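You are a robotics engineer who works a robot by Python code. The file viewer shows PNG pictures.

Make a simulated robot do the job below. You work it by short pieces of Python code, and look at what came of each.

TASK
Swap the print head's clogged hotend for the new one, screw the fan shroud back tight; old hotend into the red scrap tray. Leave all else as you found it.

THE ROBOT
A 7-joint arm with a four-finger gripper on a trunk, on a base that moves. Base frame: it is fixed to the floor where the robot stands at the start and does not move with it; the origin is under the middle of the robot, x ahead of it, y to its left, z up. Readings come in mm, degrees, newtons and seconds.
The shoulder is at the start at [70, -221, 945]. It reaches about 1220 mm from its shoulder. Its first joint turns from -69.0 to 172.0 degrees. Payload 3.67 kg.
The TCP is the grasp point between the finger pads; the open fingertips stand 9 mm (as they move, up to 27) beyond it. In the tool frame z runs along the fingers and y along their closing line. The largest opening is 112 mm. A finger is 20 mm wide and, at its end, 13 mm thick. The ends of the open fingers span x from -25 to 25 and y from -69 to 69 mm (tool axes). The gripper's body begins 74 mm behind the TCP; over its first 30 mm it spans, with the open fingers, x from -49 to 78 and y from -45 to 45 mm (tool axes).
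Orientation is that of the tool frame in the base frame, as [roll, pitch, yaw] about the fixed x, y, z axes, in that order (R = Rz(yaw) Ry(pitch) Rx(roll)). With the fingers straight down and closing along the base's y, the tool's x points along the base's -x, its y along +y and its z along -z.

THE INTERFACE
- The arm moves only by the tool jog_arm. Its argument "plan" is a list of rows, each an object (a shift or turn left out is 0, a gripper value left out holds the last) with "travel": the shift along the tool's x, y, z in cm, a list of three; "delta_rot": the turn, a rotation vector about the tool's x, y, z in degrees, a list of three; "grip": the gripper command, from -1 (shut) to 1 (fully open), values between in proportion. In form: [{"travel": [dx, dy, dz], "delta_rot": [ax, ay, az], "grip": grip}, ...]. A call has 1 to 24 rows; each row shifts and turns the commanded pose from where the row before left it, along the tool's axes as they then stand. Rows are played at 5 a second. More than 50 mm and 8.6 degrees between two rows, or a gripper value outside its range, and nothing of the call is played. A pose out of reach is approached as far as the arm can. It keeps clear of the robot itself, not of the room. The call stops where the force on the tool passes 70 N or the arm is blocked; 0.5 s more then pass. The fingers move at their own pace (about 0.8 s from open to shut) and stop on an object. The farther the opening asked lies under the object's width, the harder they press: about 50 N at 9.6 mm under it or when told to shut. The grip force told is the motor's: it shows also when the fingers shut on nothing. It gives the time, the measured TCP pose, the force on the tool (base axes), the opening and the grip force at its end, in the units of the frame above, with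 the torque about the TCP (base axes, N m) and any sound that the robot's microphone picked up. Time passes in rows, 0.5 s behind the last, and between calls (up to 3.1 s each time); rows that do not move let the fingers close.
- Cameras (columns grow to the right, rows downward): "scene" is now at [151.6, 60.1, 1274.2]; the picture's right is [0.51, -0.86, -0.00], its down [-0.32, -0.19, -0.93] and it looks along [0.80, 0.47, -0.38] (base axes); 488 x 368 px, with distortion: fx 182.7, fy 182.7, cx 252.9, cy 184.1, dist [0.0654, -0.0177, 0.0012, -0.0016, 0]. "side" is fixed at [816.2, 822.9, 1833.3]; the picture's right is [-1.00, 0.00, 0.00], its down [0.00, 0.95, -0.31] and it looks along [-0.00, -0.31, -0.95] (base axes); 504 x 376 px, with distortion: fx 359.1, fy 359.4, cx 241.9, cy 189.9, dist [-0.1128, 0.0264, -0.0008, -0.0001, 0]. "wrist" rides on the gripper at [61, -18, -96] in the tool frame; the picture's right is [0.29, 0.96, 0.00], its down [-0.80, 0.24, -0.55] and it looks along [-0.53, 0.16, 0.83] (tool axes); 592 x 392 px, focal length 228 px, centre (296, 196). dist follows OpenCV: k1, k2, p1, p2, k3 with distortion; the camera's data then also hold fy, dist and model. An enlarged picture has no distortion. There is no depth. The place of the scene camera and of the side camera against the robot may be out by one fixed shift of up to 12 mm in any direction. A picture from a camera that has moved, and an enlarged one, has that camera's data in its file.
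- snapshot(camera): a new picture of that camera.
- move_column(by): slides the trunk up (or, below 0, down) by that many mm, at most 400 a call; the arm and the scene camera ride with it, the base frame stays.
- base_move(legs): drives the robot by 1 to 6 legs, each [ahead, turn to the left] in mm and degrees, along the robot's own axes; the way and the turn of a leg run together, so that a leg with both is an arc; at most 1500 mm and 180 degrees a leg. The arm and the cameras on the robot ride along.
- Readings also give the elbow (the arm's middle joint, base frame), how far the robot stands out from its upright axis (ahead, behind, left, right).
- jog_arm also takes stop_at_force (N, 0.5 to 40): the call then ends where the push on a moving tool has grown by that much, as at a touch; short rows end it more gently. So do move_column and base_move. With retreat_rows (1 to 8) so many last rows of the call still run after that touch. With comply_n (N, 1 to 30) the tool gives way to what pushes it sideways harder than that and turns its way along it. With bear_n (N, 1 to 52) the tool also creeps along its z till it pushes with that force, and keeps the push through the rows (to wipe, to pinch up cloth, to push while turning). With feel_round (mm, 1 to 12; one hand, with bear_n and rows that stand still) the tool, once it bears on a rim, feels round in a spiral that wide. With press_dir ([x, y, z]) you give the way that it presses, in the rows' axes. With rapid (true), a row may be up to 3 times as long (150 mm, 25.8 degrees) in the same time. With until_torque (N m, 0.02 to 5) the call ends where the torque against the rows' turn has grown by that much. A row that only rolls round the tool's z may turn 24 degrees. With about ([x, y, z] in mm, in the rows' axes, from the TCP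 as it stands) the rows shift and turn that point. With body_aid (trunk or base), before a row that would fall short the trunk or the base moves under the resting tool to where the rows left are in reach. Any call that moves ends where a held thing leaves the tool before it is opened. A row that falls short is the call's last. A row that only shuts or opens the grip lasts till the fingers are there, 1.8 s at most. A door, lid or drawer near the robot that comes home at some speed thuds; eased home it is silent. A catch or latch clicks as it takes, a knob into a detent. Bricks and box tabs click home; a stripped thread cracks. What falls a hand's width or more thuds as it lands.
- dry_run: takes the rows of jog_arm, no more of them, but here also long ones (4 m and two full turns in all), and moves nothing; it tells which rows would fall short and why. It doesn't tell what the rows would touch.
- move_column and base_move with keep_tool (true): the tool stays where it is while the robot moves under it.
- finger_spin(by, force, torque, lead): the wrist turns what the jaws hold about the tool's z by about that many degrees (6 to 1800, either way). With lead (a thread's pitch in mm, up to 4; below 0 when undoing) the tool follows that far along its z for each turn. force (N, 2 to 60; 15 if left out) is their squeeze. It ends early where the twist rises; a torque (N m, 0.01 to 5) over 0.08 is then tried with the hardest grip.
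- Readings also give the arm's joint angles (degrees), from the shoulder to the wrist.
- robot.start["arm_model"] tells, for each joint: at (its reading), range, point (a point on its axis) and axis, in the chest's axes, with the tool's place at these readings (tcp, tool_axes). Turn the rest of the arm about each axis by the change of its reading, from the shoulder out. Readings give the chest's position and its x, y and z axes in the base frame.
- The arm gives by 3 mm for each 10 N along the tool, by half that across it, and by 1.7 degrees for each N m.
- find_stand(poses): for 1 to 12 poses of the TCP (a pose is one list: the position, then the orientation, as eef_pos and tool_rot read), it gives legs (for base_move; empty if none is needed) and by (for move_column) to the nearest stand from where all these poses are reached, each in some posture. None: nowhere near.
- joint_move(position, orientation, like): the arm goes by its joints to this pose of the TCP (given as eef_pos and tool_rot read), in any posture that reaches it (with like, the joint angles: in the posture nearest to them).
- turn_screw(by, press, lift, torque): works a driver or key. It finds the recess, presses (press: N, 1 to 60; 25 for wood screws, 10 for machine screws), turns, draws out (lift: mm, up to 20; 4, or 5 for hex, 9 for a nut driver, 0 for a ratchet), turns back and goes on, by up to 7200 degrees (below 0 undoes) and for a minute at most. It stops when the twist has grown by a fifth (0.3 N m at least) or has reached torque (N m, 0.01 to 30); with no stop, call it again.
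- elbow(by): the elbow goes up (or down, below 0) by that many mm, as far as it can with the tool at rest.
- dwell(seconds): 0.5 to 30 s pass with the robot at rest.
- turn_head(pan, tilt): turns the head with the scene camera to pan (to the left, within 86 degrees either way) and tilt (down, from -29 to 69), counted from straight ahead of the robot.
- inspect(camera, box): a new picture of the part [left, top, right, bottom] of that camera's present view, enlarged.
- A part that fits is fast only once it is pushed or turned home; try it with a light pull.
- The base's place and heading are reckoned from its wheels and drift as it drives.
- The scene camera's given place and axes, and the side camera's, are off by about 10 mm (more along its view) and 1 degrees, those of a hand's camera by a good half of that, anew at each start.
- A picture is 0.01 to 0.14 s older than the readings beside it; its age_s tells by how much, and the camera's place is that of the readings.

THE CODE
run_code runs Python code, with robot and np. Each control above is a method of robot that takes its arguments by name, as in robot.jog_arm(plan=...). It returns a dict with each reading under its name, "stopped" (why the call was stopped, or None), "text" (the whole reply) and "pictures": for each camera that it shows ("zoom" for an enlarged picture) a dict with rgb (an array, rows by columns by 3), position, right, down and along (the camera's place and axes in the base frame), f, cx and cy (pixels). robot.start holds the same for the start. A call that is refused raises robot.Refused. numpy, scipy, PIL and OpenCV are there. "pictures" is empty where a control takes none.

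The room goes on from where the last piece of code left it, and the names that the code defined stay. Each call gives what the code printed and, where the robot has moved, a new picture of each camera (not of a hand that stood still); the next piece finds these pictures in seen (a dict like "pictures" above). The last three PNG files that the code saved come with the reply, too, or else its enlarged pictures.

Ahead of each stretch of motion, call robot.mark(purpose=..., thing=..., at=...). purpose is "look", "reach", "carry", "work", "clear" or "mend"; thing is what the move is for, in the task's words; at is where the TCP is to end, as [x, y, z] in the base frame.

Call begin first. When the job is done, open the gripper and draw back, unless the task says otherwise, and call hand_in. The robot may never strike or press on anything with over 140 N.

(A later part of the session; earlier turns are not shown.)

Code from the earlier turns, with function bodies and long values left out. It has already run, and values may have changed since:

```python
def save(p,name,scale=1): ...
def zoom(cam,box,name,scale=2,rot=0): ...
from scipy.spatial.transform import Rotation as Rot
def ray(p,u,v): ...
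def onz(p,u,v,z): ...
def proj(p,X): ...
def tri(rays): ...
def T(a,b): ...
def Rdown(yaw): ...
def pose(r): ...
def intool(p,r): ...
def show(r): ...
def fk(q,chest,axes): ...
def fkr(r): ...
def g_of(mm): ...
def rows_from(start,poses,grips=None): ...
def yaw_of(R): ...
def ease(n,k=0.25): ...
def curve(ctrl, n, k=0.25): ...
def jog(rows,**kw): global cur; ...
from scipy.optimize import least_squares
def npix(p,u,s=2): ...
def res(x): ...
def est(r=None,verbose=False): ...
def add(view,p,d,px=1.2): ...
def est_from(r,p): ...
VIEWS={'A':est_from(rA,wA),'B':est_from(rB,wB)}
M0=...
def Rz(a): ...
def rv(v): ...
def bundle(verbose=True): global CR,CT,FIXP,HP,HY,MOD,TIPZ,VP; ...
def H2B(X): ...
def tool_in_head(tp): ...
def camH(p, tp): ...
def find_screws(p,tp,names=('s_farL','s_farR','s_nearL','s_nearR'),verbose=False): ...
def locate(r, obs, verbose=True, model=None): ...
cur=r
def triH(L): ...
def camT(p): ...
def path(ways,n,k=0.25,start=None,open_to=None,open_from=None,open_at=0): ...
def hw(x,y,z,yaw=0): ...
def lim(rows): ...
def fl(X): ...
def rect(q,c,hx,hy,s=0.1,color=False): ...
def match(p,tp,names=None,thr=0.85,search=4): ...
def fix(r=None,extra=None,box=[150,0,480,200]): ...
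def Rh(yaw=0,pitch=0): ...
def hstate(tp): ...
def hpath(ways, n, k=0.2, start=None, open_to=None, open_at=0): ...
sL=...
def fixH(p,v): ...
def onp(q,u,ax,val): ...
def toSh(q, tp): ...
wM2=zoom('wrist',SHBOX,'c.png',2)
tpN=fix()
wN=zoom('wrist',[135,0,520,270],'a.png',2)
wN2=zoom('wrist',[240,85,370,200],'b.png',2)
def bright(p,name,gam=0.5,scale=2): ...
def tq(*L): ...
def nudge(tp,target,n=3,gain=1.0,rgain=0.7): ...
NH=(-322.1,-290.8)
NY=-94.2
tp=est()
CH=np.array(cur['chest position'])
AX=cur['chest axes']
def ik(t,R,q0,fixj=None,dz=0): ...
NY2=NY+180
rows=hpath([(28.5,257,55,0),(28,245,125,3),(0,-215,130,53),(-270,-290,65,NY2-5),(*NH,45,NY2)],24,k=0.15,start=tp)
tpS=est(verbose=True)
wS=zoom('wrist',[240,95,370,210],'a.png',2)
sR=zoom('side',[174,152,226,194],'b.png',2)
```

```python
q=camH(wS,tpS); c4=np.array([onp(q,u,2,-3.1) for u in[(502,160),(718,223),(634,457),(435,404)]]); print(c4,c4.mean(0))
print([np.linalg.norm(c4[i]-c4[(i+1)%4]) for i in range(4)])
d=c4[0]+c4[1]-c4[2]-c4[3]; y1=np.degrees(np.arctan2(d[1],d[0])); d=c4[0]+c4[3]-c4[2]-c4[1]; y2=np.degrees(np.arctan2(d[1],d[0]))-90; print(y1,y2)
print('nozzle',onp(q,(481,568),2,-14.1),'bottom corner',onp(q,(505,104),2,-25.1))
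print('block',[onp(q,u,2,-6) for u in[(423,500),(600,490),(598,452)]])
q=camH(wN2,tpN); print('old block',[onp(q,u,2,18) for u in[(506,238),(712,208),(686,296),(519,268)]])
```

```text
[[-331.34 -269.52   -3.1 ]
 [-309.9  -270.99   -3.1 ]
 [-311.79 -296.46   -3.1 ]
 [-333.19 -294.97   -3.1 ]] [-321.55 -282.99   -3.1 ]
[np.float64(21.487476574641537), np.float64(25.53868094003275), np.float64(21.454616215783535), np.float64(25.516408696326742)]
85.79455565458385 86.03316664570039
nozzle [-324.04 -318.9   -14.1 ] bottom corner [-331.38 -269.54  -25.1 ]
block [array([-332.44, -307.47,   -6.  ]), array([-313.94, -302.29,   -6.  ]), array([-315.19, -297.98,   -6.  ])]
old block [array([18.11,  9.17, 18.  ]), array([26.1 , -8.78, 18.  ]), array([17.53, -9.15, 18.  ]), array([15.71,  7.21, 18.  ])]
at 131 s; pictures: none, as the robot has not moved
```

```python
C=c4.mean(0); a=np.radians(85.9); G=C[:2]-10.3*np.array([np.cos(a),np.sin(a)])
robot.mark(purpose='reach',thing='new hotend',at=fl(H2B([*G,14.2])))
rows=nudge(tpS,(G[0],G[1],14.0,85.9,0),6,rgain=0.6); rows[2]['grip']=g_of(32)
r=jog(rows,stop_at_force=6); tpT=est(verbose=True); print(np.array(hstate(tpT)))
NBOX=[240,95,370,215]
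wT=zoom('wrist',NBOX,'a.png',2)
```

```text
{'stopped': None, 't': 133.1, 'eef_pos': [731.5, 105.7, 890.0], 'tool_rot': [-180.0, 0.3, 103.6], 'force': [0.9, 0.1, -0.9], 'torque': [-0.01, 0.02, -0.06], 'opening': 32.2, 'gripper_force': 0.2, 'joint angles': [123.3, 79.7, 19.8, 142.0, 62.4, 63.6, 7.7], 'elbow': [851.1, -299.3, 1341.1], 'chest position': [207.2, 83.8, 1312.5]}
["joints allow a turn about the tool's z of: [160.0, -350.0]"]
eef [731.5 105.7 890. ] fk [731.99 105.23 889.45] cam [731.96 105.36 889.43]
[array([-180. ,    0.3,  103.6]), array([-179.96,    0.23,  103.55]), array([-179.95,    0.15,  103.67])]
[-320.71 -293.95   15.36   85.99    0.22]
at 133 s; pictures: scene, wrist, side, a.png
```

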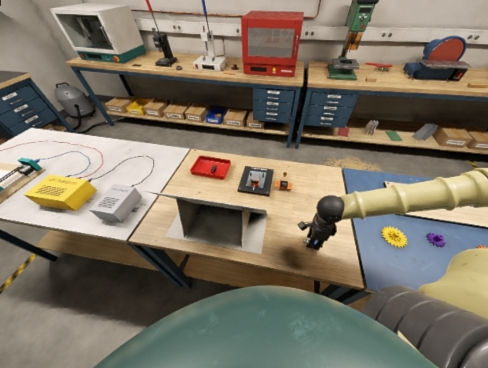

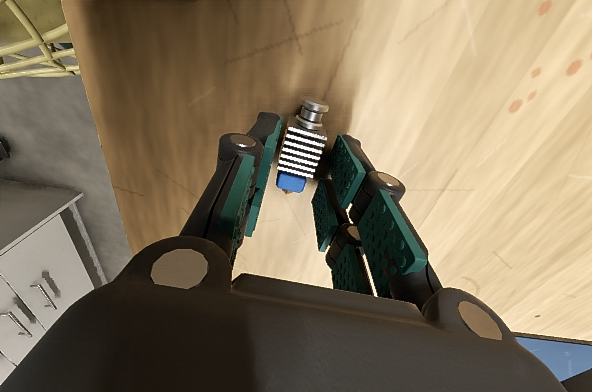

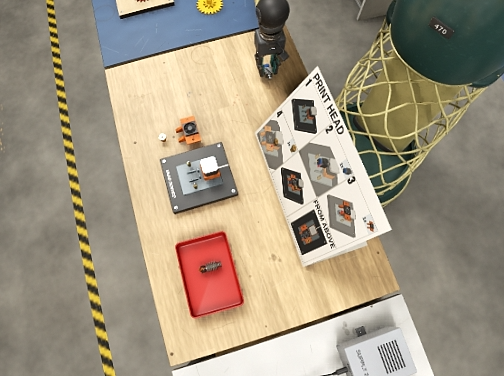

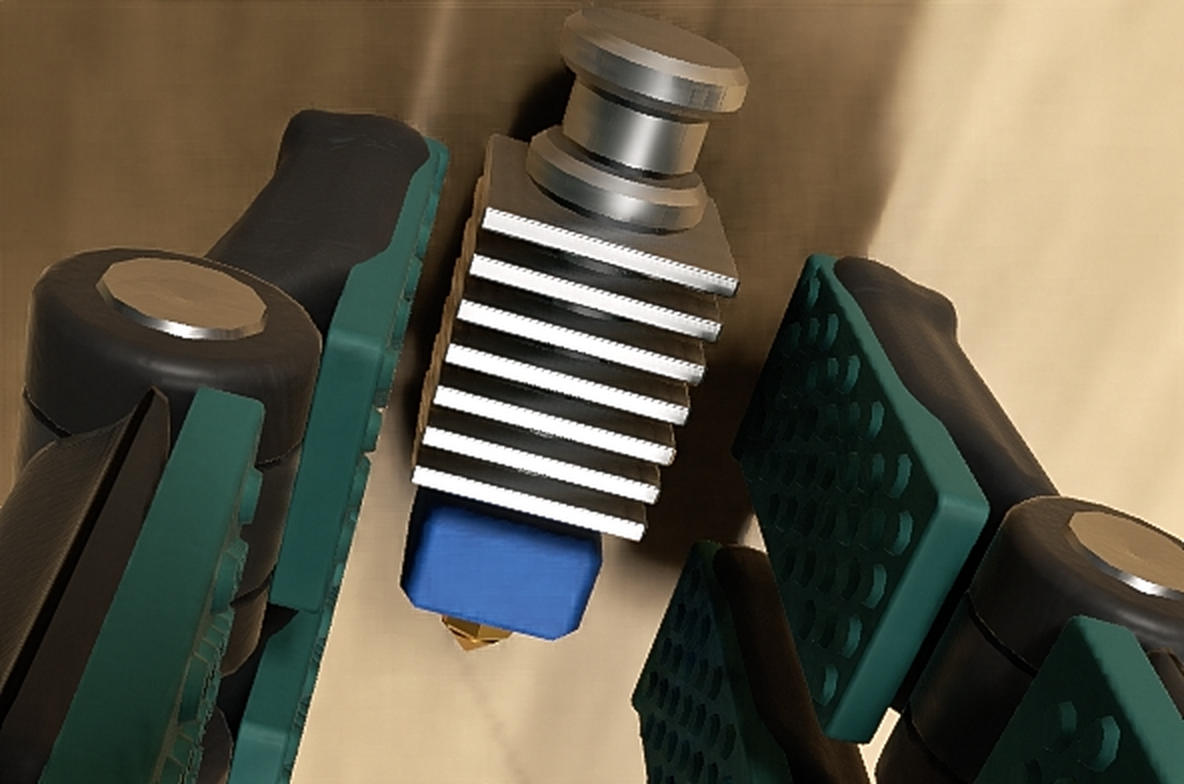

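```python
q=camT(wT)
for z in(17.5,18.5,19.5):
    c=np.array([onp(q,u,2,z) for u in[(487,208),(740,279),(641,541),(412,482)]]); print(z,c.mean(0),[round(np.linalg.norm(c[i]-c[(i+1)%4]),2) for i in range(4)])
d=c[0]+c[1]-c[2]-c[3]; print(np.degrees(np.arctan2(d[1],d[0])))
```

```text
17.5 [11.07 -1.73 17.5 ] [np.float64(21.3), np.float64(25.42), np.float64(21.32), np.float64(25.26)]
18.5 [10.66 -1.59 18.5 ] [np.float64(21.48), np.float64(25.64), np.float64(21.5), np.float64(25.47)]
19.5 [10.25 -1.44 19.5 ] [np.float64(21.66), np.float64(25.86), np.float64(21.68), np.float64(25.69)]
0.09116961252929338
at 133 s; pictures: none, as the robot has not moved
```

```python
r=jog([{'travel':[0,-0.13,0.06],'grip':g_of(27)},{},{'grip':g_of(15)}]); tpU=est(verbose=True); print(np.array(hstate(tpU)))
wU=zoom('wrist',NBOX,'a.png',2)
```

```text
{'stopped': None, 't': 134.0, 'eef_pos': [730.1, 103.6, 888.3], 'tool_rot': [-179.9, 0.3, 103.6], 'force': [-0.6, 0.1, -0.5], 'torque': [-0.04, -0.01, -0.02], 'opening': 22.0, 'gripper_force': 29.8, 'joint angles': [123.1, 79.8, 19.7, 142.1, 62.1, 63.5, 7.8], 'elbow': [850.1, -299.3, 1338.6], 'chest position': [207.3, 84.0, 1312.5]}
['mean force: [0.2, -0.24, 0.0]', "joints allow a turn about the tool's z of: [160.0, -350.0]"]
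eef [730.1 103.6 888.3] fk [730.35 104.29 888.02] cam [730.88 104.75 887.94]
[array([-179.9,    0.3,  103.6]), array([-179.89,    0.19,  103.57]), array([-179.87,    0.07,  103.64])]
[-322.39 -294.69   13.82   85.98    0.18]
at 134 s; pictures: scene, wrist, side, a.png
```

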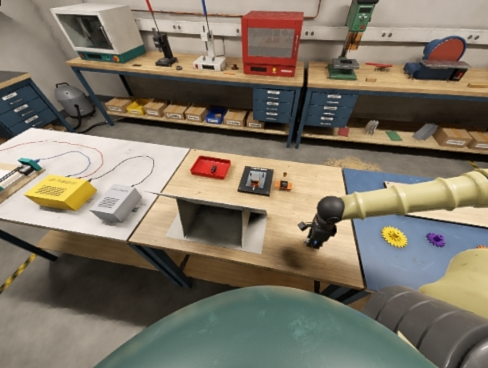

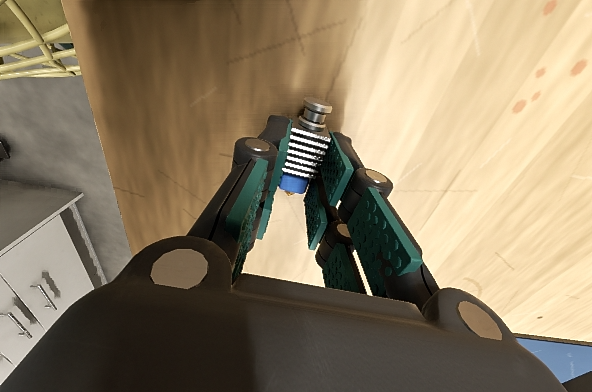

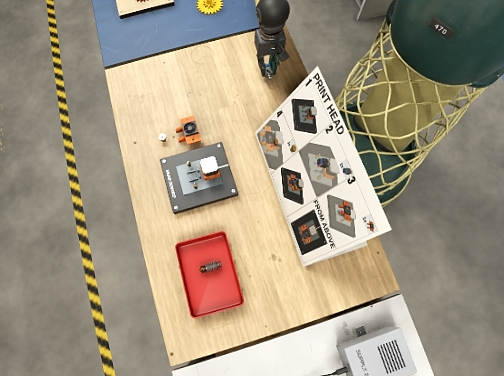

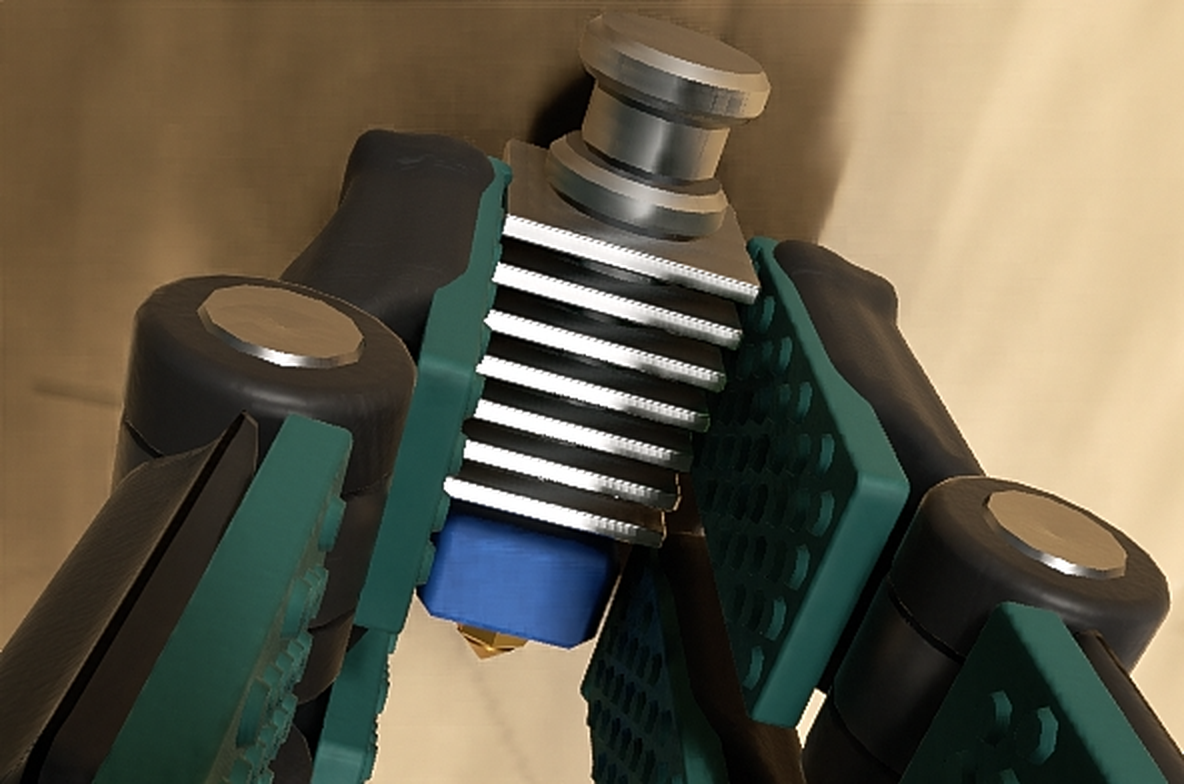

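```python
q=camT(wU); print(onp(q,(761,287),1,10.75),onp(q,(661,548),1,10.75)); print([onp(q,u,2,17.5) for u in[(507,214),(761,287),(661,548)]],onp(q,(511,138),2,39.5))
rows=hpath([(-322.4,-294.5,40,86),(-265,-292,68,92),(-40,-250,130,140),(14,0,135,179),(14,0,72,180)],20,k=0.18,start=tpU)
d=robot.dry_run(plan=rows); print(d['text'])
if d['text'].strip()=='every row is in reach':
    robot.mark(purpose='carry',thing='new hotend',at=fl(H2B([10.7,0,39.5])))
    r=jog(rows); rV=cur; tpV=est(verbose=True); print(np.array(hstate(tpV)))
    BOX180=[150,0,480,235]
    wV=zoom('wrist',BOX180,'a.png',2)
    wV2=zoom('wrist',NBOX,'b.png',2)
    sV=zoom('side',[174,152,226,194],'c.png',2)
```

```text
[23.75 10.75 17.19] [-1.51 10.75 16.95]
[array([ 23.66, -10.71,  17.5 ]), array([23.65, 10.83, 17.5 ]), array([-1.8 , 10.89, 17.5 ])] [ 23.79 -10.74  39.5 ]
limits (np.float64(3.4008812450831205), np.float64(7.406472417105443))
every row is in reach
{'stopped': None, 't': 138.6, 'eef_pos': [960.6, 488.1, 946.3], 'tool_rot': [180.0, 0.0, -162.5], 'force': [0.7, 0.3, 0.3], 'torque': [0.01, 0.0, -0.04], 'opening': 22.0, 'gripper_force': 30.0, 'joint angles': [107.1, 37.1, 46.0, 89.9, 106.1, 57.7, -108.9], 'elbow': [915.1, 78.7, 1420.3], 'chest position': [206.5, 84.2, 1314.4]}
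["joints allow a turn about the tool's z of: [310.0, -60.0]"]
eef [960.6 488.1 946.3] fk [961.22 486.61 946.63] cam [961.23 487.53 945.74]
[array([ 180. ,    0. , -162.5]), array([-179.91,    0.03, -162.46]), array([-179.94,   -0.03, -162.43])]
[ 13.36   0.73  71.95 179.92  -0.  ]
at 139 s; pictures: scene, wrist, side, a.png, b.png, c.png
```

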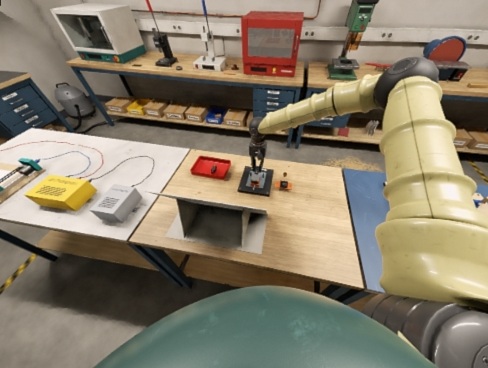

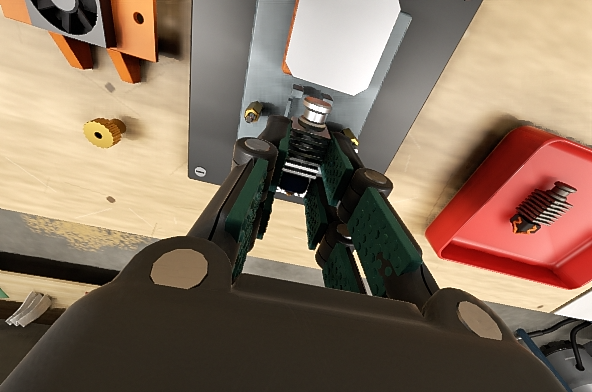

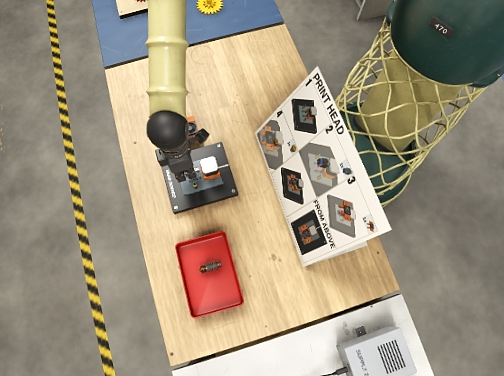

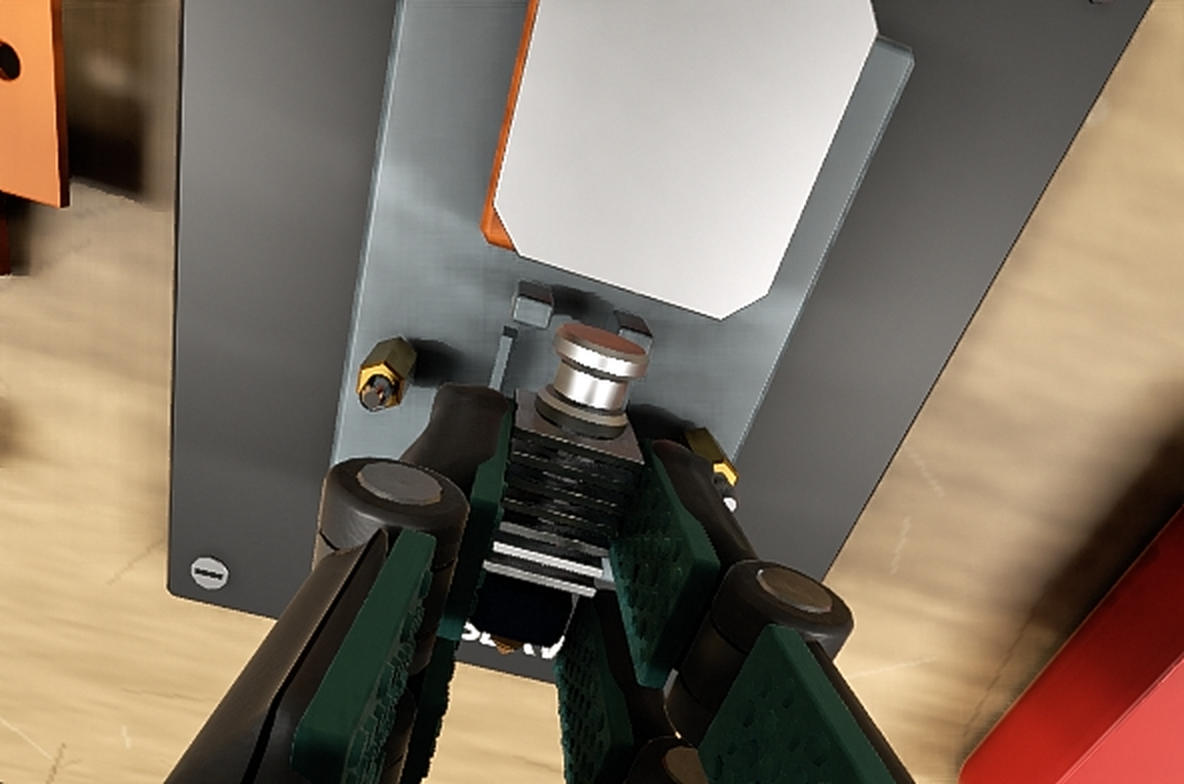

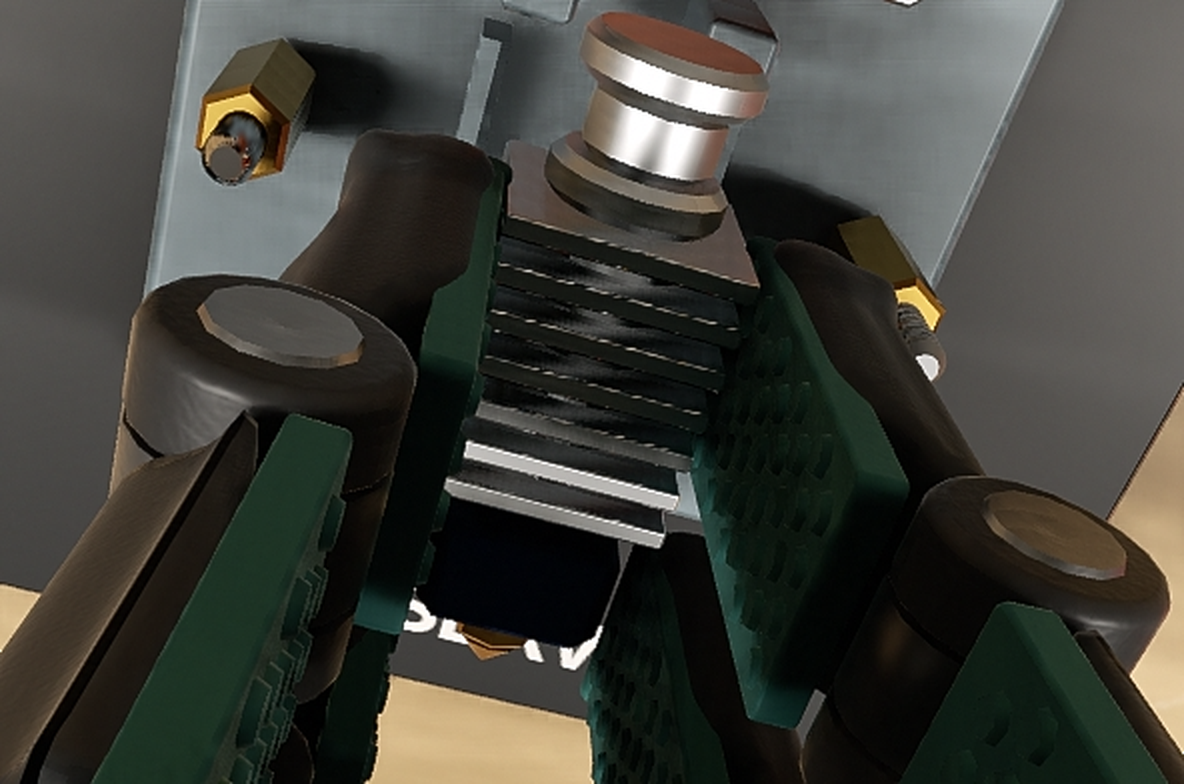

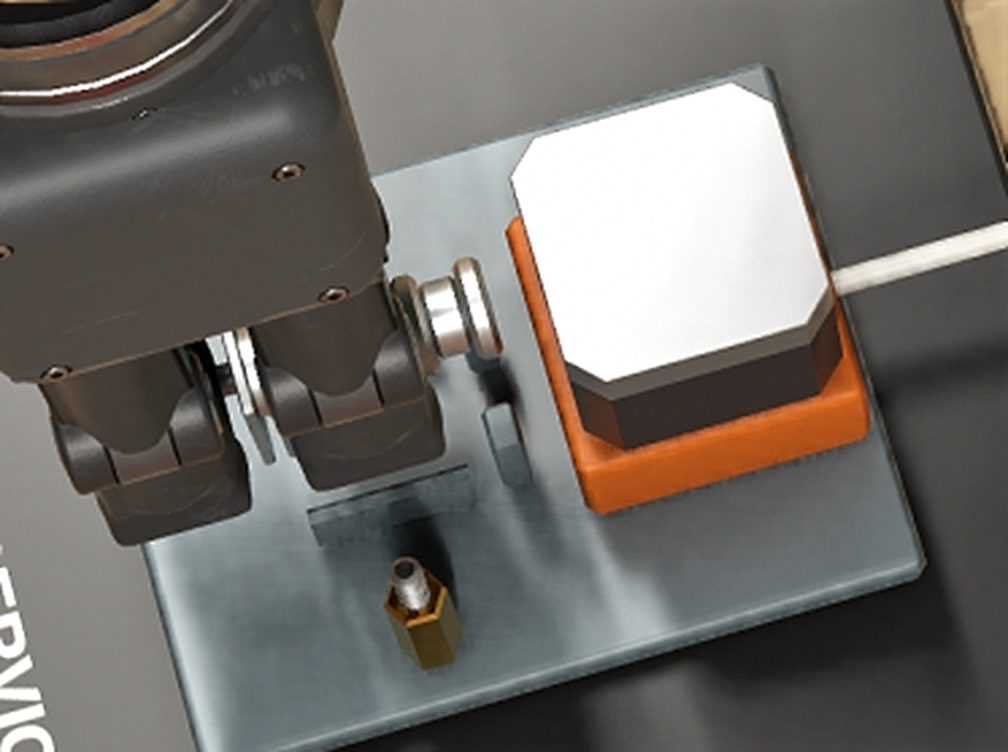

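```python
M0['stud']=(0,35,35)
add('side',sL,{'stud':(404,569)},1.8); 
add('V',wV,{'s_farR':(209.5,573),'m4':(493,205),'m3':(517,255),'m1':(721,320),'m2':(767,294)},1.3)
add('V',wV2,{'pin':(225.5,163),'stud':(927,368)},2)
VIEWS['V']=est_from(rV,wV)
bundle(False); print([ (n,MOD[n]) for n in('pin','stud','m1','m2','m3','m4')])
print(np.array(hstate(VP['V'])),tool_in_head(VP['V']))
q=fixH(sV,'side'); print('neck now',onp(q,(430,315),2,49),onp(q,(461,307),2,49),'collar end',onp(q,(492,300),2,51))
q=fixH(sL,'side'); print('neck old',onp(q,(475,382),2,17),onp(q,(507,375),2,17),'collar end',onp(q,(535,366),2,19))
q=fixH(sR,'side'); print('fork',onp(q,(487,428),2,17.6),onp(q,(516,421),2,17.6))
q=camH(wV,VP['V']); print('fork (wrist)',[onp(q,u,2,17.6) for u in[(517,293),(554,303),(546,329),(512,320)]])
```

```text
rms 0.5107057639858624 max 3.5245008980194097
head [948.38 482.6  874.09] 17.623745421801317 [0.29 0.31 0.72 0.09]
cam [  59.7   -18.67 -100.54] [ 0.05 -0.21  0.6 ] [0.27 0.22 0.51 0.07 0.09 0.07]
fingers [24.98  4.92  0.09] {36.0: np.float64(26.55072689225603), 80.1: np.float64(21.006731092515405), 111.8: np.float64(9.03257311283686)}
A [-0.16 -0.33 -0.15 -0.03 -0.    0.04]
B [ 0.38  0.27 -0.01  0.02 -0.01  0.01]
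C [ 0.31  0.12  0.33 -0.01 -0.03  0.01]
D [-0.2  -0.04  0.25  0.    0.01 -0.05]
E [ 0.32 -0.18 -0.1  -0.01 -0.01  0.01]
G [-1.01 -0.43  0.12  0.01  0.02 -0.01]
J [-0.2   0.31 -0.68  0.01  0.02 -0.  ]
V [ 0.41  0.24  0.17 -0.01 -0.02 -0.02]
side [-11.54   9.38  -3.07   0.02  -0.08   0.71]
scene [-4.27  3.7   2.01 -0.21  0.25  0.71]
[('pin', array([ -0.08, -34.96,  31.35])), ('stud', array([-0.33, 35.1 , 35.24])), ('m1', array([-32.24,  15.56,  50.68])), ('m2', array([-37.51,  20.88,  50.56])), ('m3', array([-32.16, -15.63,  50.52])), ('m4', array([-37.14, -20.6 ,  50.95]))]
[ 13.96   0.86  72.31 179.89   0.02] (array([13.96,  0.86, 72.31]), array([-179.93,    0.02,  179.89]))
neck now [-14.66   1.7   49.  ] [-19.49   1.83  49.  ] collar end [-24.3    2.95  51.  ]
neck old [-17.92   1.42  17.  ] [-23.01   1.77  17.  ] collar end [-27.6    2.41  19.  ]
fork [-17.73   9.62  17.6 ] [-22.36   9.84  17.6 ]
fork (wrist) [array([-22.42, -13.67,  17.6 ]), array([-22.68,  -6.54,  17.6 ]), array([-17.89,  -6.67,  17.6 ]), array([-17.65, -13.33,  17.6 ])]
at 139 s; pictures: none, as the robot has not moved
```

```python
r=jog(nudge(VP['V'],(10.8,0,53.5,180,0),5,rgain=0.5),stop_at_force=4); rW=cur; print(np.array(hstate(est())))
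wW=zoom('wrist',BOX180,'a.png',2)
sW=zoom('side',[174,152,226,194],'c.png',2)
```

```text
{'stopped': None, 't': 140.1, 'eef_pos': [959.0, 485.8, 928.4], 'tool_rot': [-179.9, 0.0, -162.5], 'force': [0.0, -0.6, -0.3], 'torque': [0.01, -0.03, -0.02], 'opening': 22.0, 'gripper_force': 30.1, 'joint angles': [105.9, 36.8, 45.7, 89.7, 105.4, 56.4, -108.3], 'elbow': [915.1, 83.5, 1407.4], 'chest position': [206.6, 84.4, 1314.4]}
["joints allow a turn about the tool's z of: [310.0, -60.0]"]
[ 10.78  -0.1   54.35 179.83  -0.03]
at 140 s; pictures: scene, wrist, side, a.png, c.png
```

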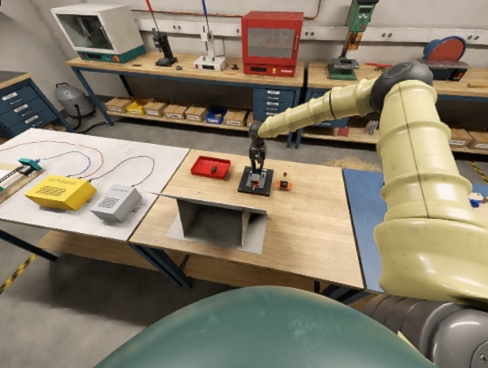

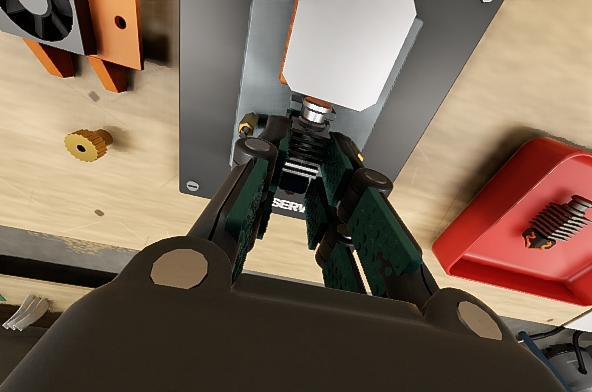

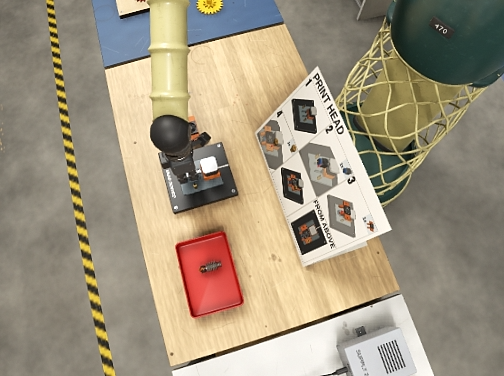

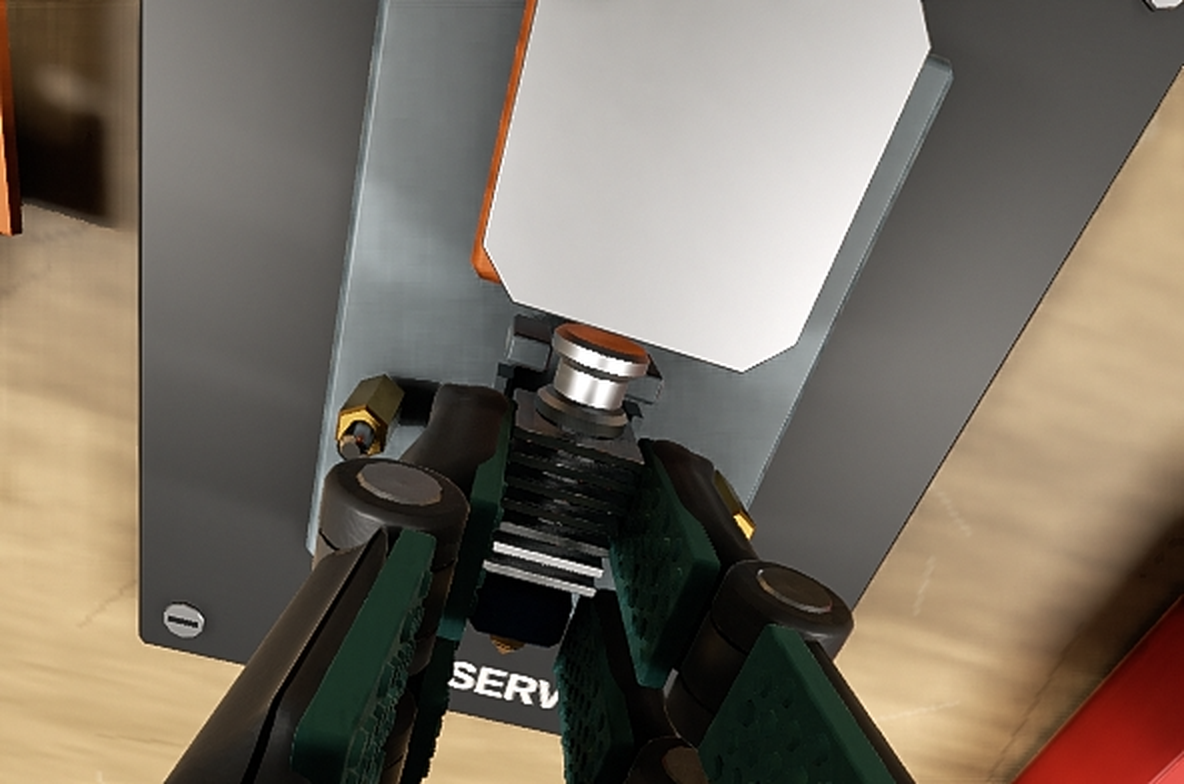

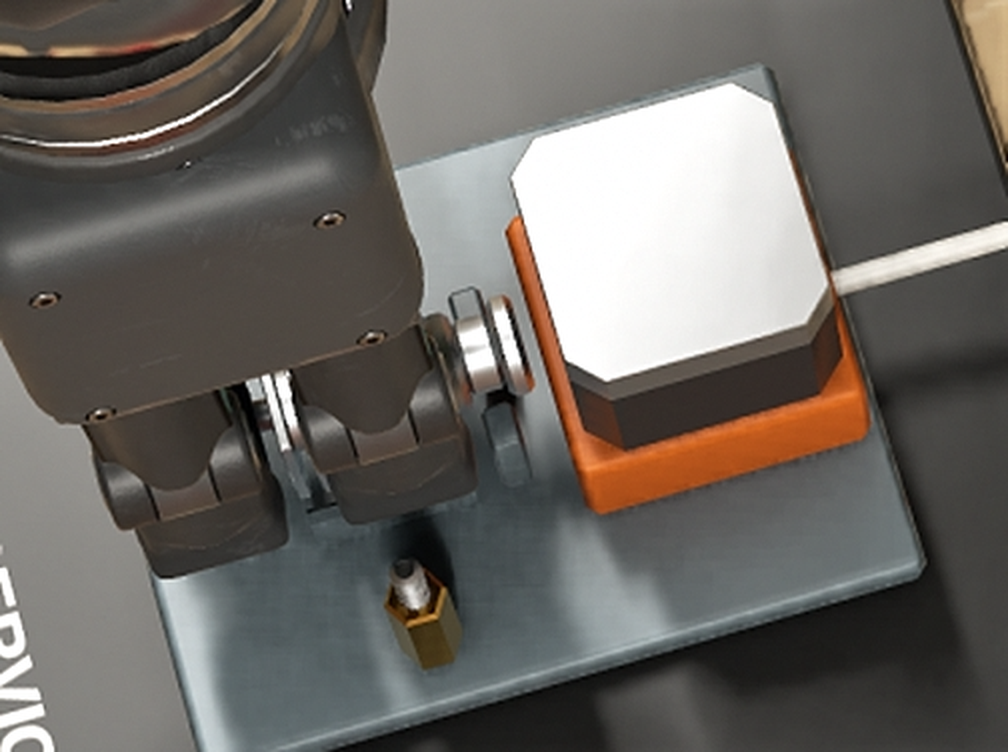

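```python
tpW=locate(rW,[(wW,{'s_farR':(184,620),'m4':(482,245),'m3':(511,301),'m1':(743,373),'m2':(796,345),'pin':(349,451)})])
s=hstate(tpW)
q=fixH(sW,'side'); print('neck now',onp(q,(463,356),2,31),onp(q,(494,348),2,31),'collar end',onp(q,(525,340),2,33))
if abs(s[0]-10.8)<0.8 and abs(s[1])<0.8:
    rows=nudge(tpW,(10.8,0,s[2]-2,180,0),1,gain=0.7,rgain=0.0)+[{'travel':[0,0,0.15]}]*7+[{'travel':[0,0,0.07]}]*8
    r=jog(rows,stop_at_force=5); rX=cur; print(np.array(hstate(est())))
    wX=zoom('wrist',BOX180,'a.png',2); wX2=zoom('wrist',NBOX,'b.png',2)
    sX=zoom('side',[174,152,226,194],'c.png',2)
```

```text
corr [-0.13  0.67 -0.73 -0.03 -0.07  0.04] res [-0.84  1.21  0.31  1.3   0.46  0.54 -1.45 -0.39  0.45 -1.41  0.7  -1.15]
tool in head (array([10.86,  0.58, 53.62]), array([-179.92,    0.04,  179.86]))
neck now [-17.46   2.32  31.  ] [-22.38   2.46  31.  ] collar end [-27.3    3.41  33.  ]
{'stopped': "stopped in row 13: the force on the tool changed by as much as was asked; the commanded pose now lies on the row's line, as far along as the tool got", 't': 143.1, 'eef_pos': [959.3, 485.0, 914.1], 'tool_rot': [179.9, 0.0, -162.5], 'force': [-1.8, 0.3, 0.5], 'torque': [0.02, 0.07, 0.0], 'opening': 22.0, 'gripper_force': 30.0, 'joint angles': [104.7, 36.6, 45.6, 89.1, 105.0, 55.5, -108.4], 'elbow': [914.5, 87.1, 1400.9], 'chest position': [206.3, 84.3, 1314.4]}
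["joints allow a turn about the tool's z of: [310.0, -60.0]", "stopped in row 13: the force on the tool changed by as much as was asked; the commanded pose now lies on the row's line, as far along as the tool got"]
[ 11.02  -0.54  39.92 179.85  -0.07]
at 143 s; pictures: scene, wrist, side, a.png, b.png, c.png
```

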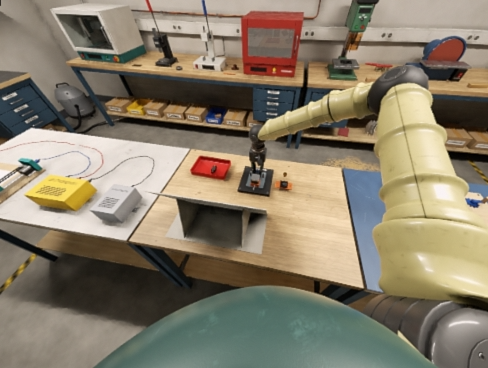

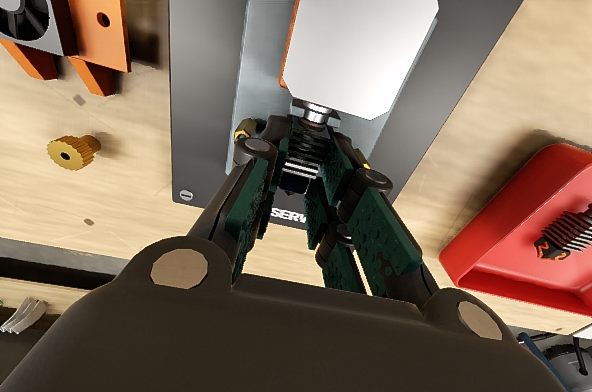

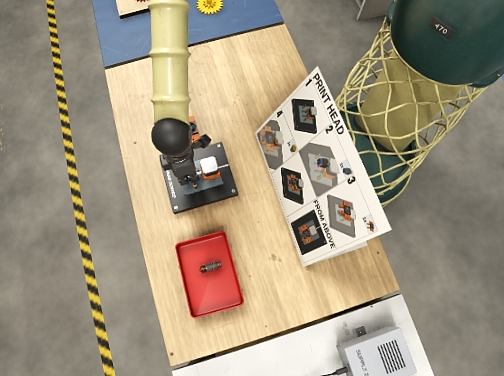

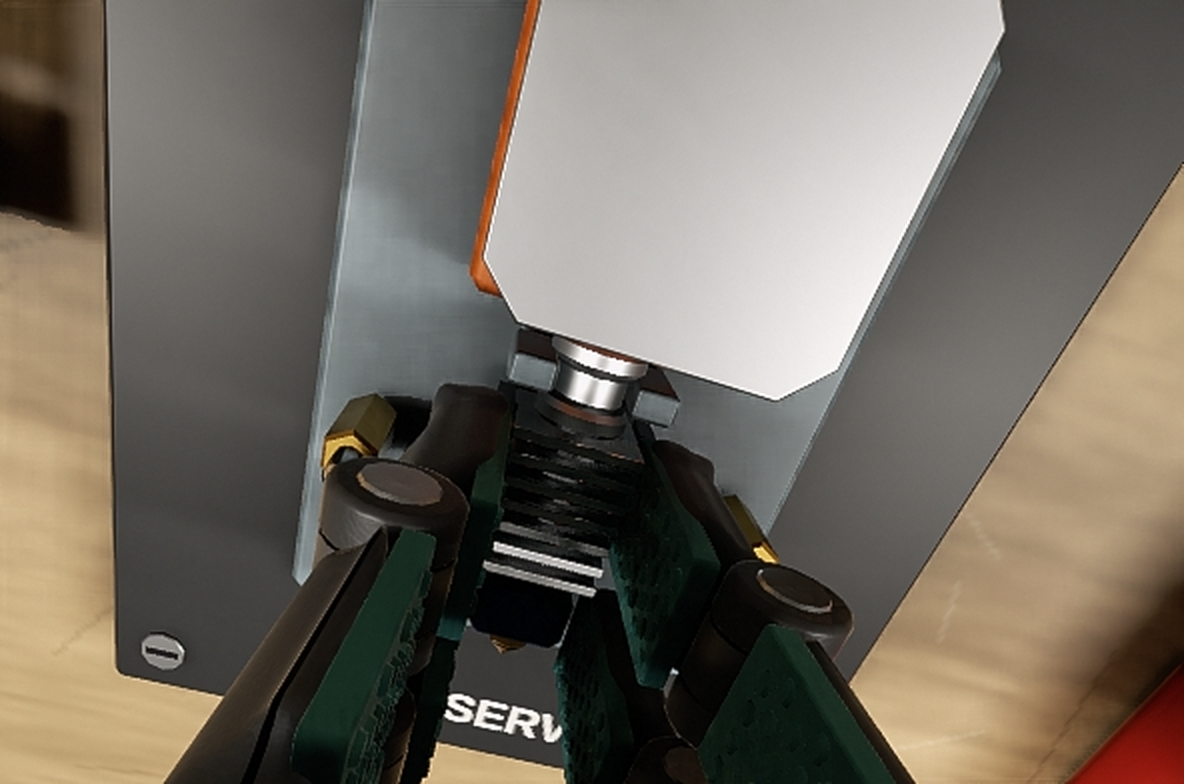

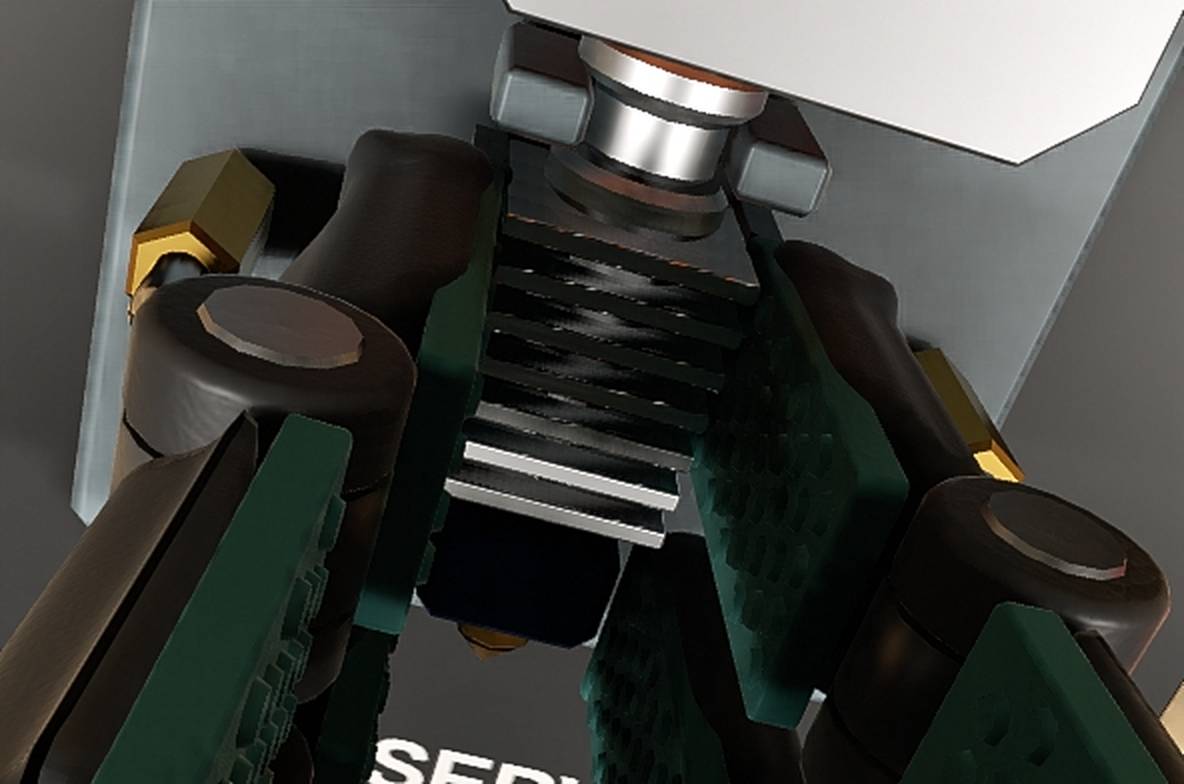

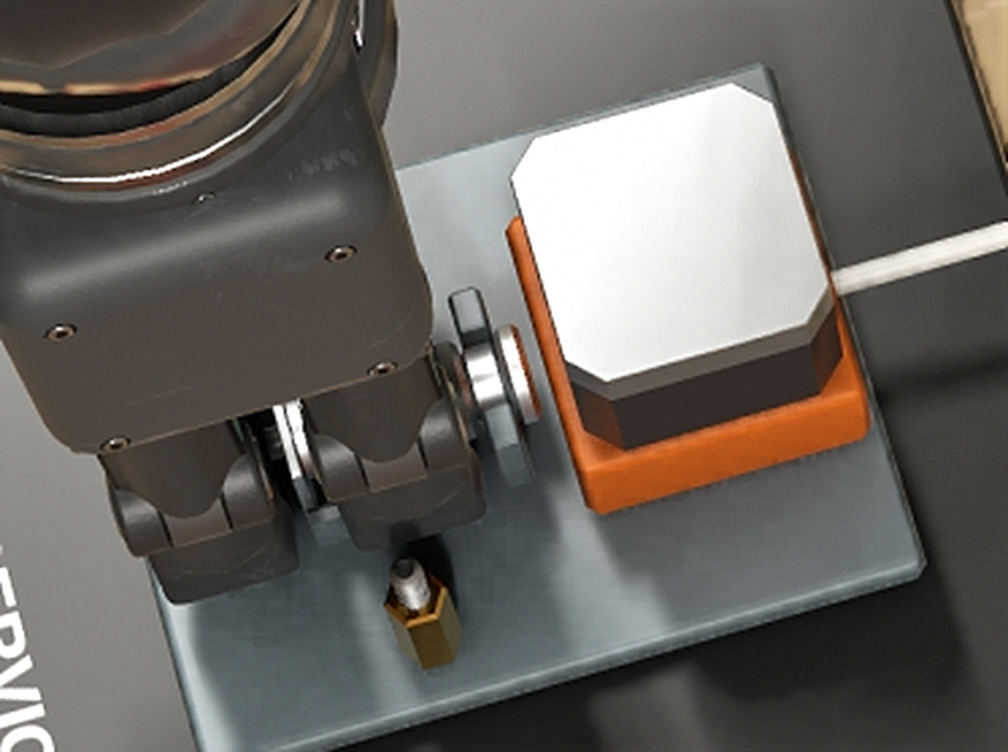

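```python
tpX=locate(rX,[(wX,{'s_farR':(163,651),'m4':(482,256),'m3':(515,320),'m1':(777,402),'m2':(838,371)})])
SHP=onp(camH(wN,tpN),(933,628),2,5.8); print(SHP)
if hstate(tpX)[2]<40.5:
    robot.mark(purpose='clear',thing='new hotend',at=fl(H2B([11,0,75])))
    r=jog([{'grip':g_of(29)}])
    robot.mark(purpose='reach',thing='fan shroud',at=fl(H2B([SHP[0],SHP[1],26])))
    rows=hpath([(11,0,80,180),(11,-4,112,180),(SHP[0],SHP[1],112,180.3),(SHP[0],SHP[1],42,180.3)],18,k=0.25,start=tpX,open_to=50,open_at=7)
    r=jog(rows); rY=cur; tpY=est(); print(np.array(hstate(tpY)))
    SB2=[215,95,405,235]
    wY=zoom('wrist',SB2,'a.png',2)
    sY=zoom('side',[174,152,226,194],'c.png',2)
```

```text
corr [ 0.13  0.61 -0.18 -0.07 -0.11  0.09] res [-1.    0.86  0.42  2.16  0.55  0.73 -1.37 -1.28  0.71 -2.51]
tool in head (array([11.33, -0.  , 39.74]), array([-179.98,    0.01,  179.95]))
[ -30.79 -148.97    5.8 ]
{'stopped': None, 't': 143.7, 'eef_pos': [960.3, 485.4, 913.0], 'tool_rot': [179.9, -0.1, -162.5], 'force': [0.2, 0.2, -0.2], 'torque': [0.01, 0.02, 0.02], 'opening': 28.6, 'gripper_force': 0.0, 'joint angles': [104.7, 36.6, 45.6, 89.1, 105.0, 55.5, -108.5], 'elbow': [915.0, 82.3, 1399.6], 'chest position': [206.7, 84.3, 1314.4]}
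['mean force: [-0.86, 0.22, 0.5]', "joints allow a turn about the tool's z of: [310.0, -60.0]"]
limits (np.float64(1.794041097518378), np.float64(0.03566431167507434))
{'stopped': None, 't': 147.7, 'eef_pos': [965.3, 329.6, 918.3], 'tool_rot': [179.8, 0.1, -162.2], 'force': [0.0, -0.1, 0.5], 'torque': [0.0, -0.01, 0.02], 'opening': 49.7, 'gripper_force': 0.2, 'joint angles': [111.8, 52.4, 38.9, 103.9, 96.4, 54.6, -108.4], 'elbow': [926.0, -66.5, 1413.8], 'chest position': [206.6, 84.1, 1314.4]}
["joints allow a turn about the tool's z of: [320.0, -60.0]"]
[ -30.69 -150.61   43.32 -179.82   -0.01]
at 148 s; pictures: scene, wrist, side, a.png, c.png
```

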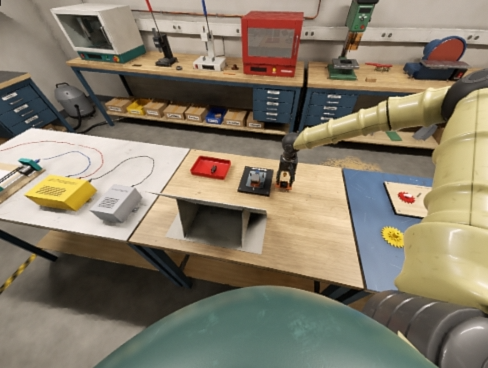

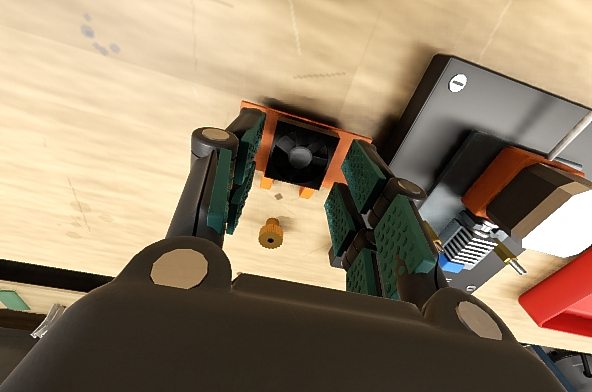

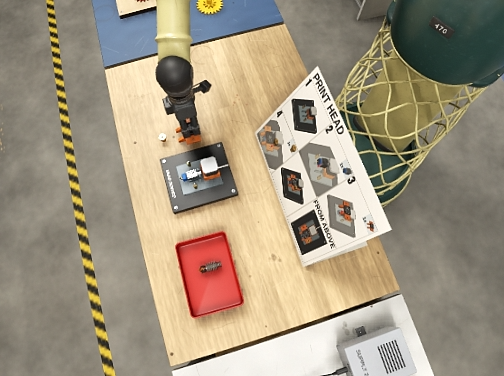

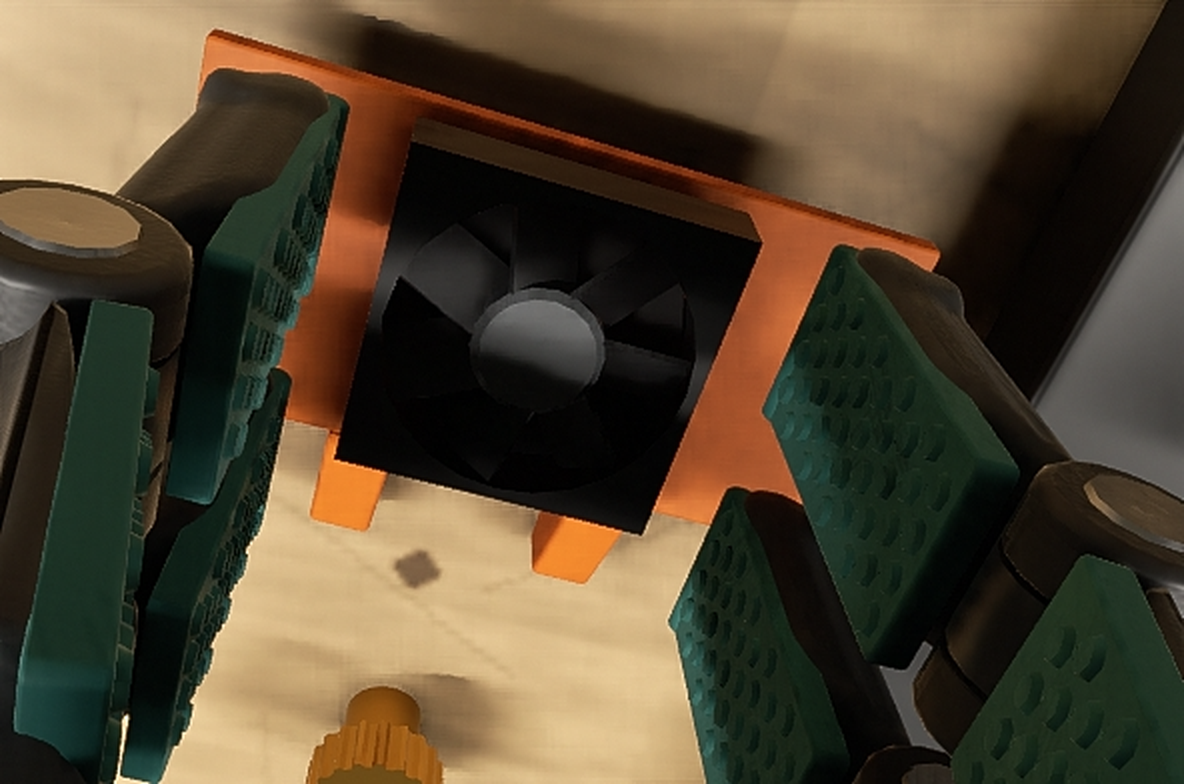

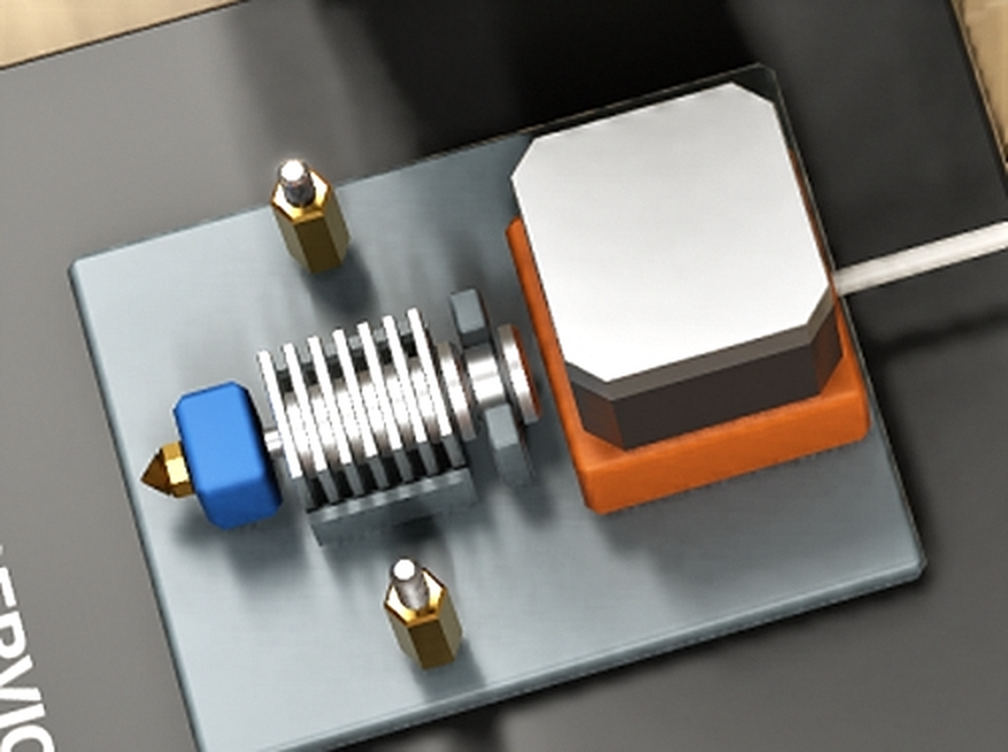

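```python
def fan_in_tool(p,us):
    q=camT(p); best=None
    for z in np.arange(12,45,0.1):
        c=np.array([onp(q,u,2,z) for u in us]); L=np.mean([np.linalg.norm(c[i]-c[(i+1)%4]) for i in range(4)])
        if best is None or abs(L-40)<best[0]: best=(abs(L-40),c)
    c=best[1]; d=c[0]+c[1]-c[2]-c[3]; d2=c[1]+c[2]-c[0]-c[3]
    yaw=(np.degrees(np.arctan2(d[1],d[0]))+np.degrees(np.arctan2(d2[1],d2[0]))-90)/2
    return c.mean(0),yaw
print('ref (released)',fan_in_tool(wM2,[(396,337),(765,436),(641,728),(323,653)]))
c,yw=fan_in_tool(wY,[(411,141),(763,242),(643,536),(334,460)]); print(c,yw)
t,R=tpY; d=np.array([c[0],c[1],c[2]-19.8])
rows=rows_from(tpY,[(t+R@(d*np.array([min(1,1.6*s),min(1,1.6*s),s])),R@Rz(yw*0.7*min(1,1.6*s))) for s in ease(4)])
r=jog(rows,stop_at_force=6); print(np.array(hstate(est())))
wZ=zoom('wrist',SB2,'a.png',2)
```

```text
ref (released) (array([-0.47, -0.13, 19.8 ]), np.float64(-0.2856768445906184))
[-0.13  1.18 36.4 ] -0.06683685615455204
{'stopped': None, 't': 148.9, 'eef_pos': [965.7, 332.7, 900.0], 'tool_rot': [179.8, 0.2, -162.2], 'force': [1.0, -0.1, -0.6], 'torque': [0.01, 0.03, -0.01], 'opening': 49.7, 'gripper_force': 0.2, 'joint angles': [110.1, 51.5, 38.8, 103.0, 95.8, 53.2, -108.0], 'elbow': [925.1, -59.4, 1402.3], 'chest position': [206.8, 84.3, 1314.4]}
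["joints allow a turn about the tool's z of: [320.0, -60.0]"]
[ -29.79 -148.39   25.26 -179.8     0.08]
at 149 s; pictures: scene, wrist, side, a.png
```

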